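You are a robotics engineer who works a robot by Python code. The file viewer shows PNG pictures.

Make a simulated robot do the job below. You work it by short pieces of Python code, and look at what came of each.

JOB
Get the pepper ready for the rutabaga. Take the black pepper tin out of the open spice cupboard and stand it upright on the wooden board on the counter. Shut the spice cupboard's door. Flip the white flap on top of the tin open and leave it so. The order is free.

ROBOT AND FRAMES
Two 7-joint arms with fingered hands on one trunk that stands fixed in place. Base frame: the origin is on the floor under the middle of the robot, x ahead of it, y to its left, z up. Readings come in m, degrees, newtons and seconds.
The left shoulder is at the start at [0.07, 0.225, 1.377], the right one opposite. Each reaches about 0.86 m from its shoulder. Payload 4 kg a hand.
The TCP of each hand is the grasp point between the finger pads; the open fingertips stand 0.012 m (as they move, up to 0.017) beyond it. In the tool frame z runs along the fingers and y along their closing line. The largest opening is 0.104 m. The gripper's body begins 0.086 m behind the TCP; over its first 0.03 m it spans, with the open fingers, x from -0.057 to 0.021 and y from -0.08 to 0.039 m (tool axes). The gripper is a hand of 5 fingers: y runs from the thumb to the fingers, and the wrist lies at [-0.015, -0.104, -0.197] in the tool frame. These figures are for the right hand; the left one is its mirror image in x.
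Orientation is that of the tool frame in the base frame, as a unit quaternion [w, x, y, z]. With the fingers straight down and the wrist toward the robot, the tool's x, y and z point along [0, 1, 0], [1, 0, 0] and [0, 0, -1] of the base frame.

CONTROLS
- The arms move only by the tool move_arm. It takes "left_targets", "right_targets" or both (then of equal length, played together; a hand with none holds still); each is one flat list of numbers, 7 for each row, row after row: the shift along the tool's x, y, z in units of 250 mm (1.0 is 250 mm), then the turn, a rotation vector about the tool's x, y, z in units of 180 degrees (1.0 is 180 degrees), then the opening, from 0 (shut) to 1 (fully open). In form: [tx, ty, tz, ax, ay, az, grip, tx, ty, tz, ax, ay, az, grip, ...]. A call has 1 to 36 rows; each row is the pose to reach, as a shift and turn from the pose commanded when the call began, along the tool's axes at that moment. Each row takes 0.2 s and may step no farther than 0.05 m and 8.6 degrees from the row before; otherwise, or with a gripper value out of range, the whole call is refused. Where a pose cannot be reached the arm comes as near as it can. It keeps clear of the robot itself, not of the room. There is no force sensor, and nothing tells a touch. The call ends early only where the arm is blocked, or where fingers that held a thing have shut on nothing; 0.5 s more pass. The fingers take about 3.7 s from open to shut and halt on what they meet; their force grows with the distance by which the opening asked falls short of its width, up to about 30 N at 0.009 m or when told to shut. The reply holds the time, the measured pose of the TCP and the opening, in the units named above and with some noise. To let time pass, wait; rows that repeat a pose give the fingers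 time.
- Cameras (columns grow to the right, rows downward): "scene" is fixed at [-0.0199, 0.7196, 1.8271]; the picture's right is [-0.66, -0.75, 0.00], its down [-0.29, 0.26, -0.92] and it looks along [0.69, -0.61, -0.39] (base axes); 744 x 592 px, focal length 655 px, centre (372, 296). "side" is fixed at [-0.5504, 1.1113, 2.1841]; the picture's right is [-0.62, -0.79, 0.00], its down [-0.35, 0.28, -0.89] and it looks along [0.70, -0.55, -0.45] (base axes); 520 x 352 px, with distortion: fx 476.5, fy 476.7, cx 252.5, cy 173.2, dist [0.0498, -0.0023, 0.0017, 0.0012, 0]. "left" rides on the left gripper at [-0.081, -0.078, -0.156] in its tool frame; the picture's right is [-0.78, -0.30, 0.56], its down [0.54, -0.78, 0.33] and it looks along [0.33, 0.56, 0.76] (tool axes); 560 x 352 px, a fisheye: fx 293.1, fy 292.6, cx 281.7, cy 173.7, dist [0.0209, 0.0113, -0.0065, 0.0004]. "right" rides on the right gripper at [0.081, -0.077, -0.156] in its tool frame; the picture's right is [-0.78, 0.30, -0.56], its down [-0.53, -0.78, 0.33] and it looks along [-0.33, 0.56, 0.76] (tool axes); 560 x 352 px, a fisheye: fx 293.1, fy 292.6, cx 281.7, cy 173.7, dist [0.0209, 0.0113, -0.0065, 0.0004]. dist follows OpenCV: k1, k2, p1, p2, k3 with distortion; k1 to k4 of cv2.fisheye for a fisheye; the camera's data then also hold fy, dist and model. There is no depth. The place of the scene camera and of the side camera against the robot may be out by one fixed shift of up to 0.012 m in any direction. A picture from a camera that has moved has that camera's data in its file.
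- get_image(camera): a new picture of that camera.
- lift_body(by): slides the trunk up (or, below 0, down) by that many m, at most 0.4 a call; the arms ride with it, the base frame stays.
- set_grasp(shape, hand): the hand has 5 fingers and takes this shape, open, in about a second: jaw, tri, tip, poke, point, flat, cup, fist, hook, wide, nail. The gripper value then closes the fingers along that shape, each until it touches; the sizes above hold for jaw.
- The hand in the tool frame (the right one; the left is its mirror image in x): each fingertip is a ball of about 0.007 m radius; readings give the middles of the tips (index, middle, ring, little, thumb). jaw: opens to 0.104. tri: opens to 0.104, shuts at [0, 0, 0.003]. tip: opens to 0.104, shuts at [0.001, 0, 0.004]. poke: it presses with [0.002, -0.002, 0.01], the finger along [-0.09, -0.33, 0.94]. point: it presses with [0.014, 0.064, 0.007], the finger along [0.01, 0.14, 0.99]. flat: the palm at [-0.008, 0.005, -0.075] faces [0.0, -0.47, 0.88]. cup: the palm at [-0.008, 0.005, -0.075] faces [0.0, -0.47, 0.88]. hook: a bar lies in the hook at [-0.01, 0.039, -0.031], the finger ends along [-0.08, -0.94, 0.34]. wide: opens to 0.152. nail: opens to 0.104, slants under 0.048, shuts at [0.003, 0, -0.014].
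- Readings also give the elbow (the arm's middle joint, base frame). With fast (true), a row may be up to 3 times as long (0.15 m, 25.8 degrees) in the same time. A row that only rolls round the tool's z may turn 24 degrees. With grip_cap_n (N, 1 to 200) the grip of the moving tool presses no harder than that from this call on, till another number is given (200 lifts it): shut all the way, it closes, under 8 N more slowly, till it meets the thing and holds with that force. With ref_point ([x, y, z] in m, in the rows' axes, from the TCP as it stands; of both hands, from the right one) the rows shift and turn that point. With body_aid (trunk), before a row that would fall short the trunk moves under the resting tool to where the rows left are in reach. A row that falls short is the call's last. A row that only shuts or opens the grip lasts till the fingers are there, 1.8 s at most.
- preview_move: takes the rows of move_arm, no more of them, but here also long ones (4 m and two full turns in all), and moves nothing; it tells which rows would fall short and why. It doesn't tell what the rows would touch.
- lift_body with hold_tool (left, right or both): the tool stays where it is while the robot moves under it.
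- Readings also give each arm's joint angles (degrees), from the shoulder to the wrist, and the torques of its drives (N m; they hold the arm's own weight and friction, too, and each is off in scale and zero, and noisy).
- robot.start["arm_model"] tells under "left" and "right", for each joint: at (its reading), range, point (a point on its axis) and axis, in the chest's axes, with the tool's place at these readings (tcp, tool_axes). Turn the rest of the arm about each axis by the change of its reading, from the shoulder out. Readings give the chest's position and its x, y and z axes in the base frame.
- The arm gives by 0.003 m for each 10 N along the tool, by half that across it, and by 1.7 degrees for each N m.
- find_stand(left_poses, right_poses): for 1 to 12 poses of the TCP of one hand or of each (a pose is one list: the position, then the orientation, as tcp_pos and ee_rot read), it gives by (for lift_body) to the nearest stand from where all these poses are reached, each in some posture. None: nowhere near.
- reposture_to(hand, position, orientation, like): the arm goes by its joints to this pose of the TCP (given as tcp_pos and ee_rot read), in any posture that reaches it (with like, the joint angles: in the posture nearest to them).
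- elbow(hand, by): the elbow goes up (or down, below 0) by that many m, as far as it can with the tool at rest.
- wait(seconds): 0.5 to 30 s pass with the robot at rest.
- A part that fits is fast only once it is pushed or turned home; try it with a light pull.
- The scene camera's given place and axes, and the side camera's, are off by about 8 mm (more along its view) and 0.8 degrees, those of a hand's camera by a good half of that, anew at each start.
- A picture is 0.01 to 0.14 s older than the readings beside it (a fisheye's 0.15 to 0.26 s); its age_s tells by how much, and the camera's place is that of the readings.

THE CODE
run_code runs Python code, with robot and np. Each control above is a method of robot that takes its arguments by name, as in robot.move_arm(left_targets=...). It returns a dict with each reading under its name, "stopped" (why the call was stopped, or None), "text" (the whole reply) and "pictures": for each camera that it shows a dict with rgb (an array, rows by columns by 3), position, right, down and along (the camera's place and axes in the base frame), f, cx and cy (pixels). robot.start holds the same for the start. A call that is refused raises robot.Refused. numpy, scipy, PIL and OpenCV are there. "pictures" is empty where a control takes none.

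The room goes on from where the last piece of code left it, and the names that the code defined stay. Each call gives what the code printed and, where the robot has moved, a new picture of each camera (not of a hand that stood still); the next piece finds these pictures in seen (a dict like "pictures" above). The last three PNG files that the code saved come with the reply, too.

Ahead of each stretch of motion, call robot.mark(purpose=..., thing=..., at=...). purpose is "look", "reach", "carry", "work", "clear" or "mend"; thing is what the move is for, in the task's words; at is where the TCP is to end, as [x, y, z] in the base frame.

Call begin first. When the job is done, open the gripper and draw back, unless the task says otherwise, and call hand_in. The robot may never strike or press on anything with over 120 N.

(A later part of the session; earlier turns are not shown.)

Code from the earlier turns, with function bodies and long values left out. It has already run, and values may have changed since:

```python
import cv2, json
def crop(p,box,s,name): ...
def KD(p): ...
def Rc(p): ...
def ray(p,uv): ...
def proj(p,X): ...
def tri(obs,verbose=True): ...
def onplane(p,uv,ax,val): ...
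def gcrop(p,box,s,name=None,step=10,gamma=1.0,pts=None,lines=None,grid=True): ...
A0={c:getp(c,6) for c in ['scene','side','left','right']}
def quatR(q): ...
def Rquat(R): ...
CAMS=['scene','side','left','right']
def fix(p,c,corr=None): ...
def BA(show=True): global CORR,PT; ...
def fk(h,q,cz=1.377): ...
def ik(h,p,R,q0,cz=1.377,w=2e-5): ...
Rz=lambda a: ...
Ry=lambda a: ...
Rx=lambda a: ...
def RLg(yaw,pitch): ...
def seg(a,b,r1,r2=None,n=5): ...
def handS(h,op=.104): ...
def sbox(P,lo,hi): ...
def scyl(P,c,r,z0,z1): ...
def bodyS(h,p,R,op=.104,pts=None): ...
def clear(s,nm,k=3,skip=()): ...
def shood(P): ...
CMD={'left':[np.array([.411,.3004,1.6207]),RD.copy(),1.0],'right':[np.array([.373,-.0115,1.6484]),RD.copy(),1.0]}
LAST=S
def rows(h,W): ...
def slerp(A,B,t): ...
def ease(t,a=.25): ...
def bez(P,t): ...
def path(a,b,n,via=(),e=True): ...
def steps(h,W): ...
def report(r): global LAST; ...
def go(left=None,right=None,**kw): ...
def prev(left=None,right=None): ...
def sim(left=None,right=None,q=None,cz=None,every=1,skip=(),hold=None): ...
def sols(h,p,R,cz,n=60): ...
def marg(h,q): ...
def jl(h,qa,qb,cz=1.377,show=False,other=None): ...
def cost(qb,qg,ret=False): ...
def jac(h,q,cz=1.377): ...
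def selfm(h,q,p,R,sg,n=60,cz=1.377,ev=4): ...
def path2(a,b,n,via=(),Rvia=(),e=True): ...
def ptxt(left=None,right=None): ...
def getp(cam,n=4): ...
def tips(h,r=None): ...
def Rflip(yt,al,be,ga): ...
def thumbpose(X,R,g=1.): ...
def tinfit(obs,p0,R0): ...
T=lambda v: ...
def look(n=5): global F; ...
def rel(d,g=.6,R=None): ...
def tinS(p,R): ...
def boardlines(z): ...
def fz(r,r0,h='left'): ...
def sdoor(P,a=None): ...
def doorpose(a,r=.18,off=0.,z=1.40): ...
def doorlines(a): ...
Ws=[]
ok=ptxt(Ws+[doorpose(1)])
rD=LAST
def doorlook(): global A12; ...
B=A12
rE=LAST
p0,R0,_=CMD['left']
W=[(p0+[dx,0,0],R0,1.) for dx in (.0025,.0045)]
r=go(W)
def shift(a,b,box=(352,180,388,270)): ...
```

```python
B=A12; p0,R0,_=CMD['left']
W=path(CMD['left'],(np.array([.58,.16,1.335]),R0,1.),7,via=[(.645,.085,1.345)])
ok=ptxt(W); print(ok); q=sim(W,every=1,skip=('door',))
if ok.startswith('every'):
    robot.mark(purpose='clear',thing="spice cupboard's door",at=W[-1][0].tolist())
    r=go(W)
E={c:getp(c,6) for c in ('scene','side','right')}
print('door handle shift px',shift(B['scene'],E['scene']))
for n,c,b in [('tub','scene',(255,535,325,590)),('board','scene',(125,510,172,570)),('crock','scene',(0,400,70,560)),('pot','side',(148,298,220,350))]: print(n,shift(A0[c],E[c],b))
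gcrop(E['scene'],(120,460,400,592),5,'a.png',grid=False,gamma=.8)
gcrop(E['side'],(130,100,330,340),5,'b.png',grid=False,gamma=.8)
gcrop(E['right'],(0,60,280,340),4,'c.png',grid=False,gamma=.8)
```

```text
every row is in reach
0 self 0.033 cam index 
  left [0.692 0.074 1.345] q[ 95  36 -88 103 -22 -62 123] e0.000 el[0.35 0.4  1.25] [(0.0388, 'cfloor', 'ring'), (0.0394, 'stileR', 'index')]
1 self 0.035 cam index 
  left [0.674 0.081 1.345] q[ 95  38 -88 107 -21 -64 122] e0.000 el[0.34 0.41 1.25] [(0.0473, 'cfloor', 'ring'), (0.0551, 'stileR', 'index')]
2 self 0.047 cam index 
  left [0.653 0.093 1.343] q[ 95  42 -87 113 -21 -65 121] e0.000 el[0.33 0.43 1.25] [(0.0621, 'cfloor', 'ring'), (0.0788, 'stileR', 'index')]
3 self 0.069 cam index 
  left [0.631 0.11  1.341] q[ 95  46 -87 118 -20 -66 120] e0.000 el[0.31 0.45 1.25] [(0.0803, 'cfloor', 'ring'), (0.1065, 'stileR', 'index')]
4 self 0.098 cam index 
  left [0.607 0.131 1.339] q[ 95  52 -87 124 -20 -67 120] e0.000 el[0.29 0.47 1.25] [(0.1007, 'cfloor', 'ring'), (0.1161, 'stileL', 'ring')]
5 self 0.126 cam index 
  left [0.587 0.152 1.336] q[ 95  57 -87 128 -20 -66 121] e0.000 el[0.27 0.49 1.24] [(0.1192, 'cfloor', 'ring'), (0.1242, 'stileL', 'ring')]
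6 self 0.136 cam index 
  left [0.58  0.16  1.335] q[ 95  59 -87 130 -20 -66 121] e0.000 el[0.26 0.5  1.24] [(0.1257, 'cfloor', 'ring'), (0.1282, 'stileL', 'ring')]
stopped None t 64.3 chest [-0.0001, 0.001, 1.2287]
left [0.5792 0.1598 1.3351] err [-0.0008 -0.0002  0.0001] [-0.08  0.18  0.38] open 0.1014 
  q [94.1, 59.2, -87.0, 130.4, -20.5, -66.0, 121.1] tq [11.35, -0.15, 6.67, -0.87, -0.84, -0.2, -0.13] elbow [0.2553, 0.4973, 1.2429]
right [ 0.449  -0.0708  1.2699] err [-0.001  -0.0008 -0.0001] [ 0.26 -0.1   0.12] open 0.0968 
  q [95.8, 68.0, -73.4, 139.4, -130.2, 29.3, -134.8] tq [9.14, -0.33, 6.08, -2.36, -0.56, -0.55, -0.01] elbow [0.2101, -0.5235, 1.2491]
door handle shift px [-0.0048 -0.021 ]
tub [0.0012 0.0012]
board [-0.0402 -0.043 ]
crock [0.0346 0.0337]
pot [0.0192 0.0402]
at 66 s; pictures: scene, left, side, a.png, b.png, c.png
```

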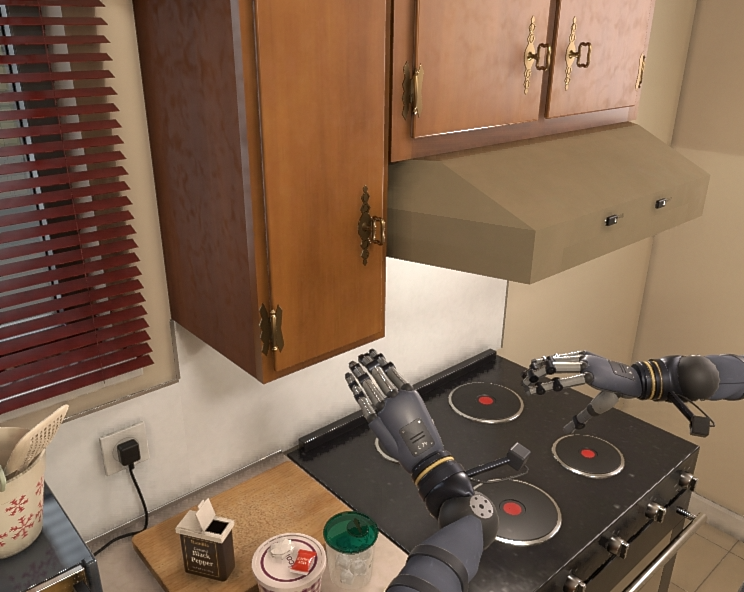

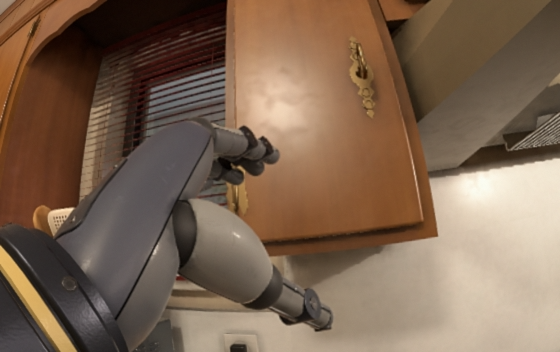

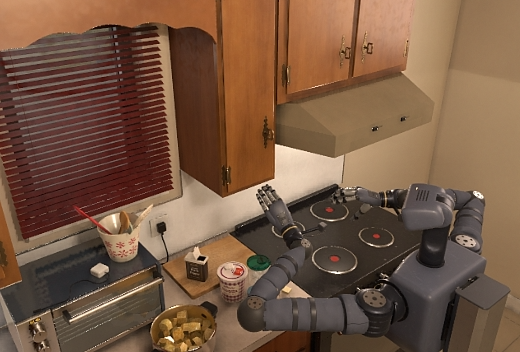

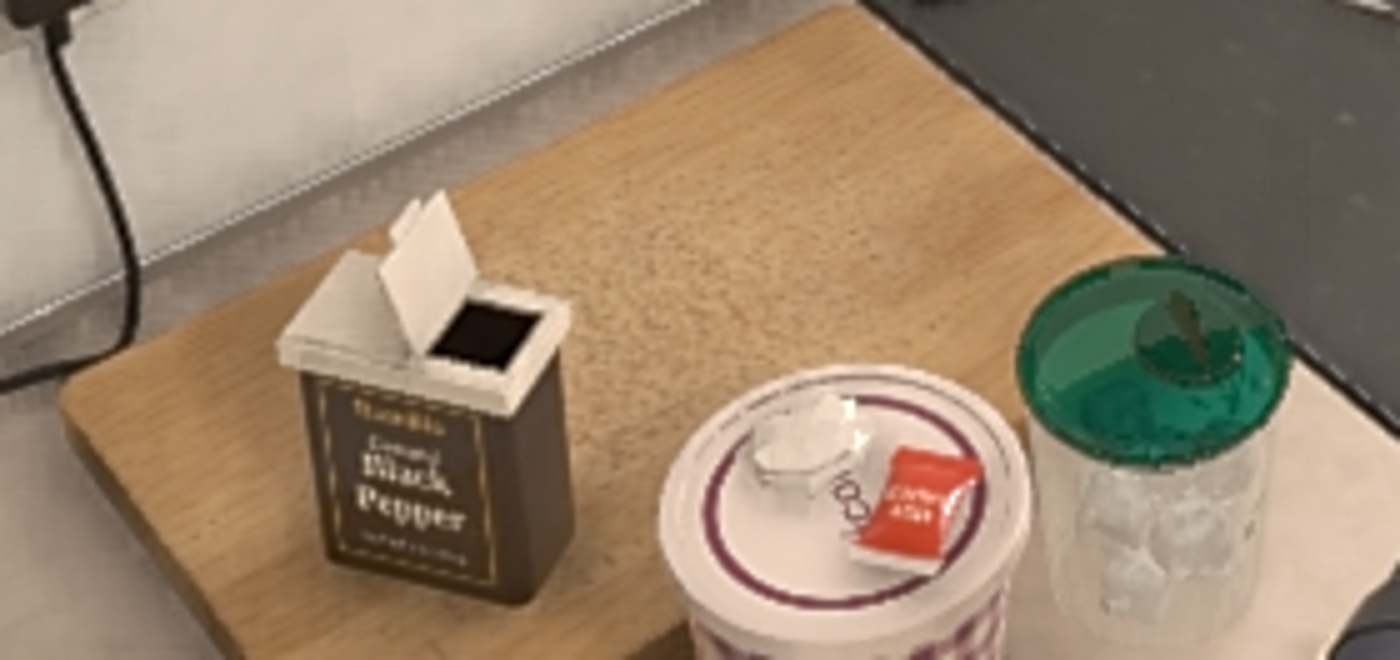

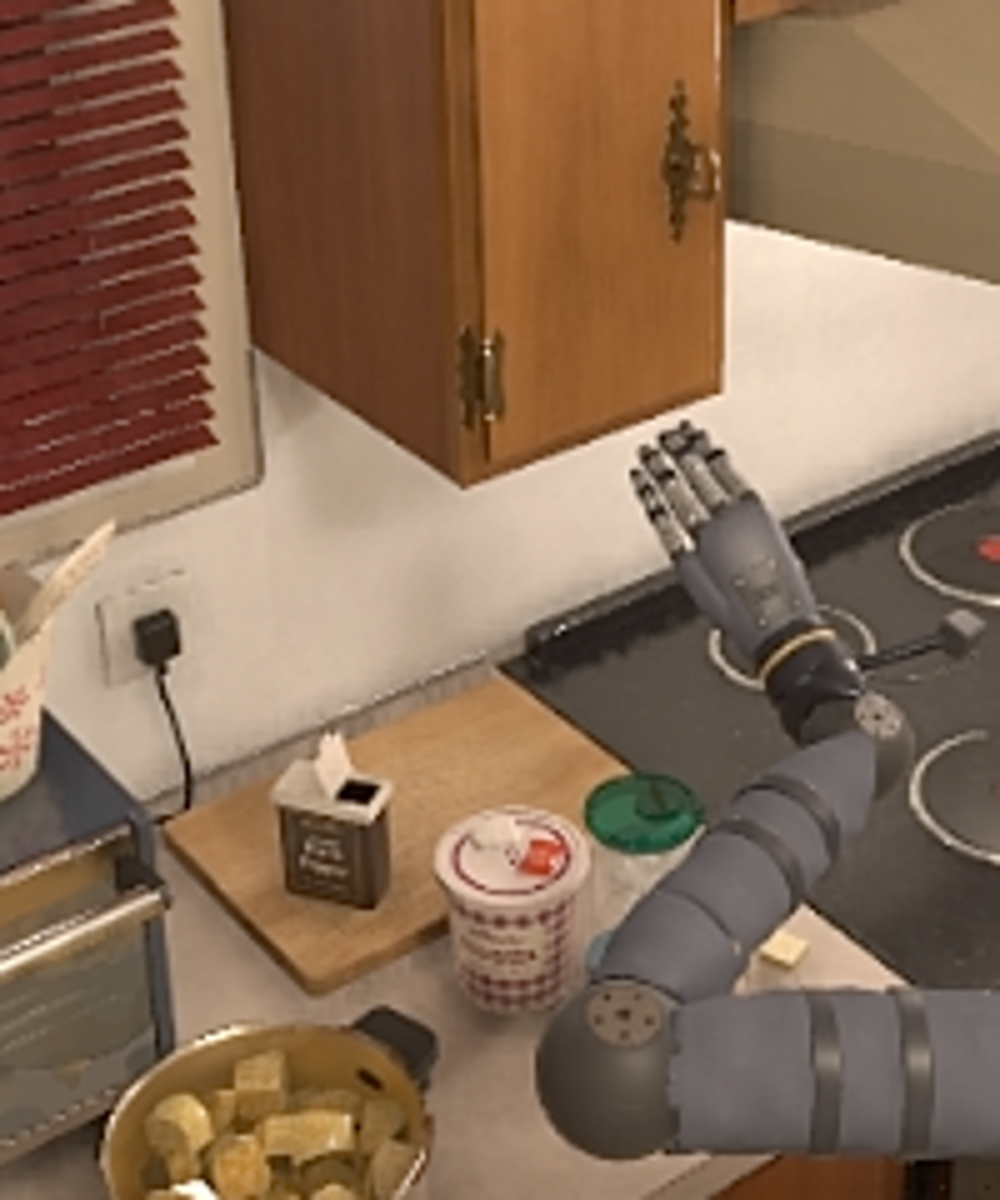

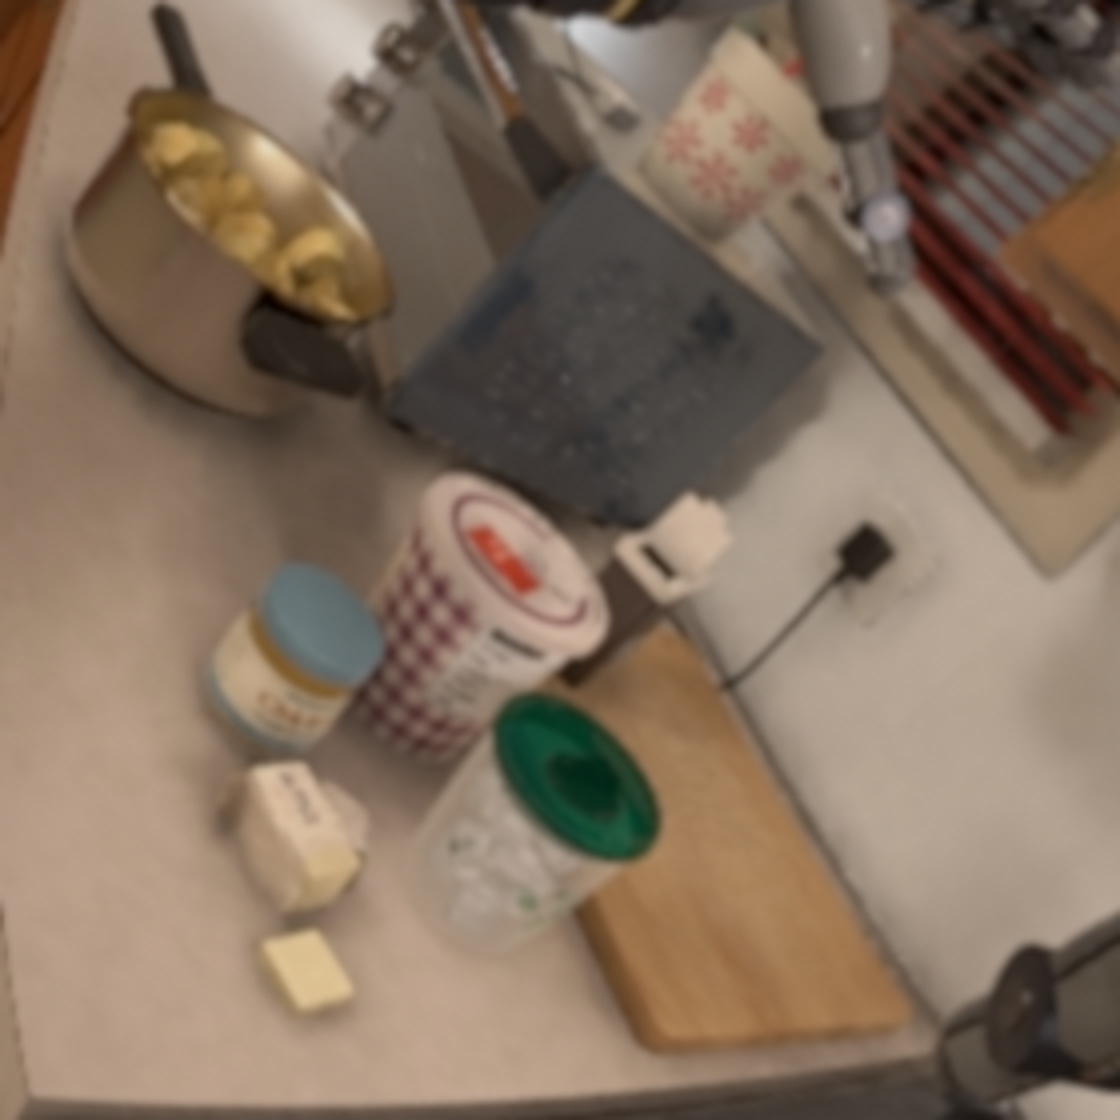

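Request:
hand_in()

```text
Handed in.
```

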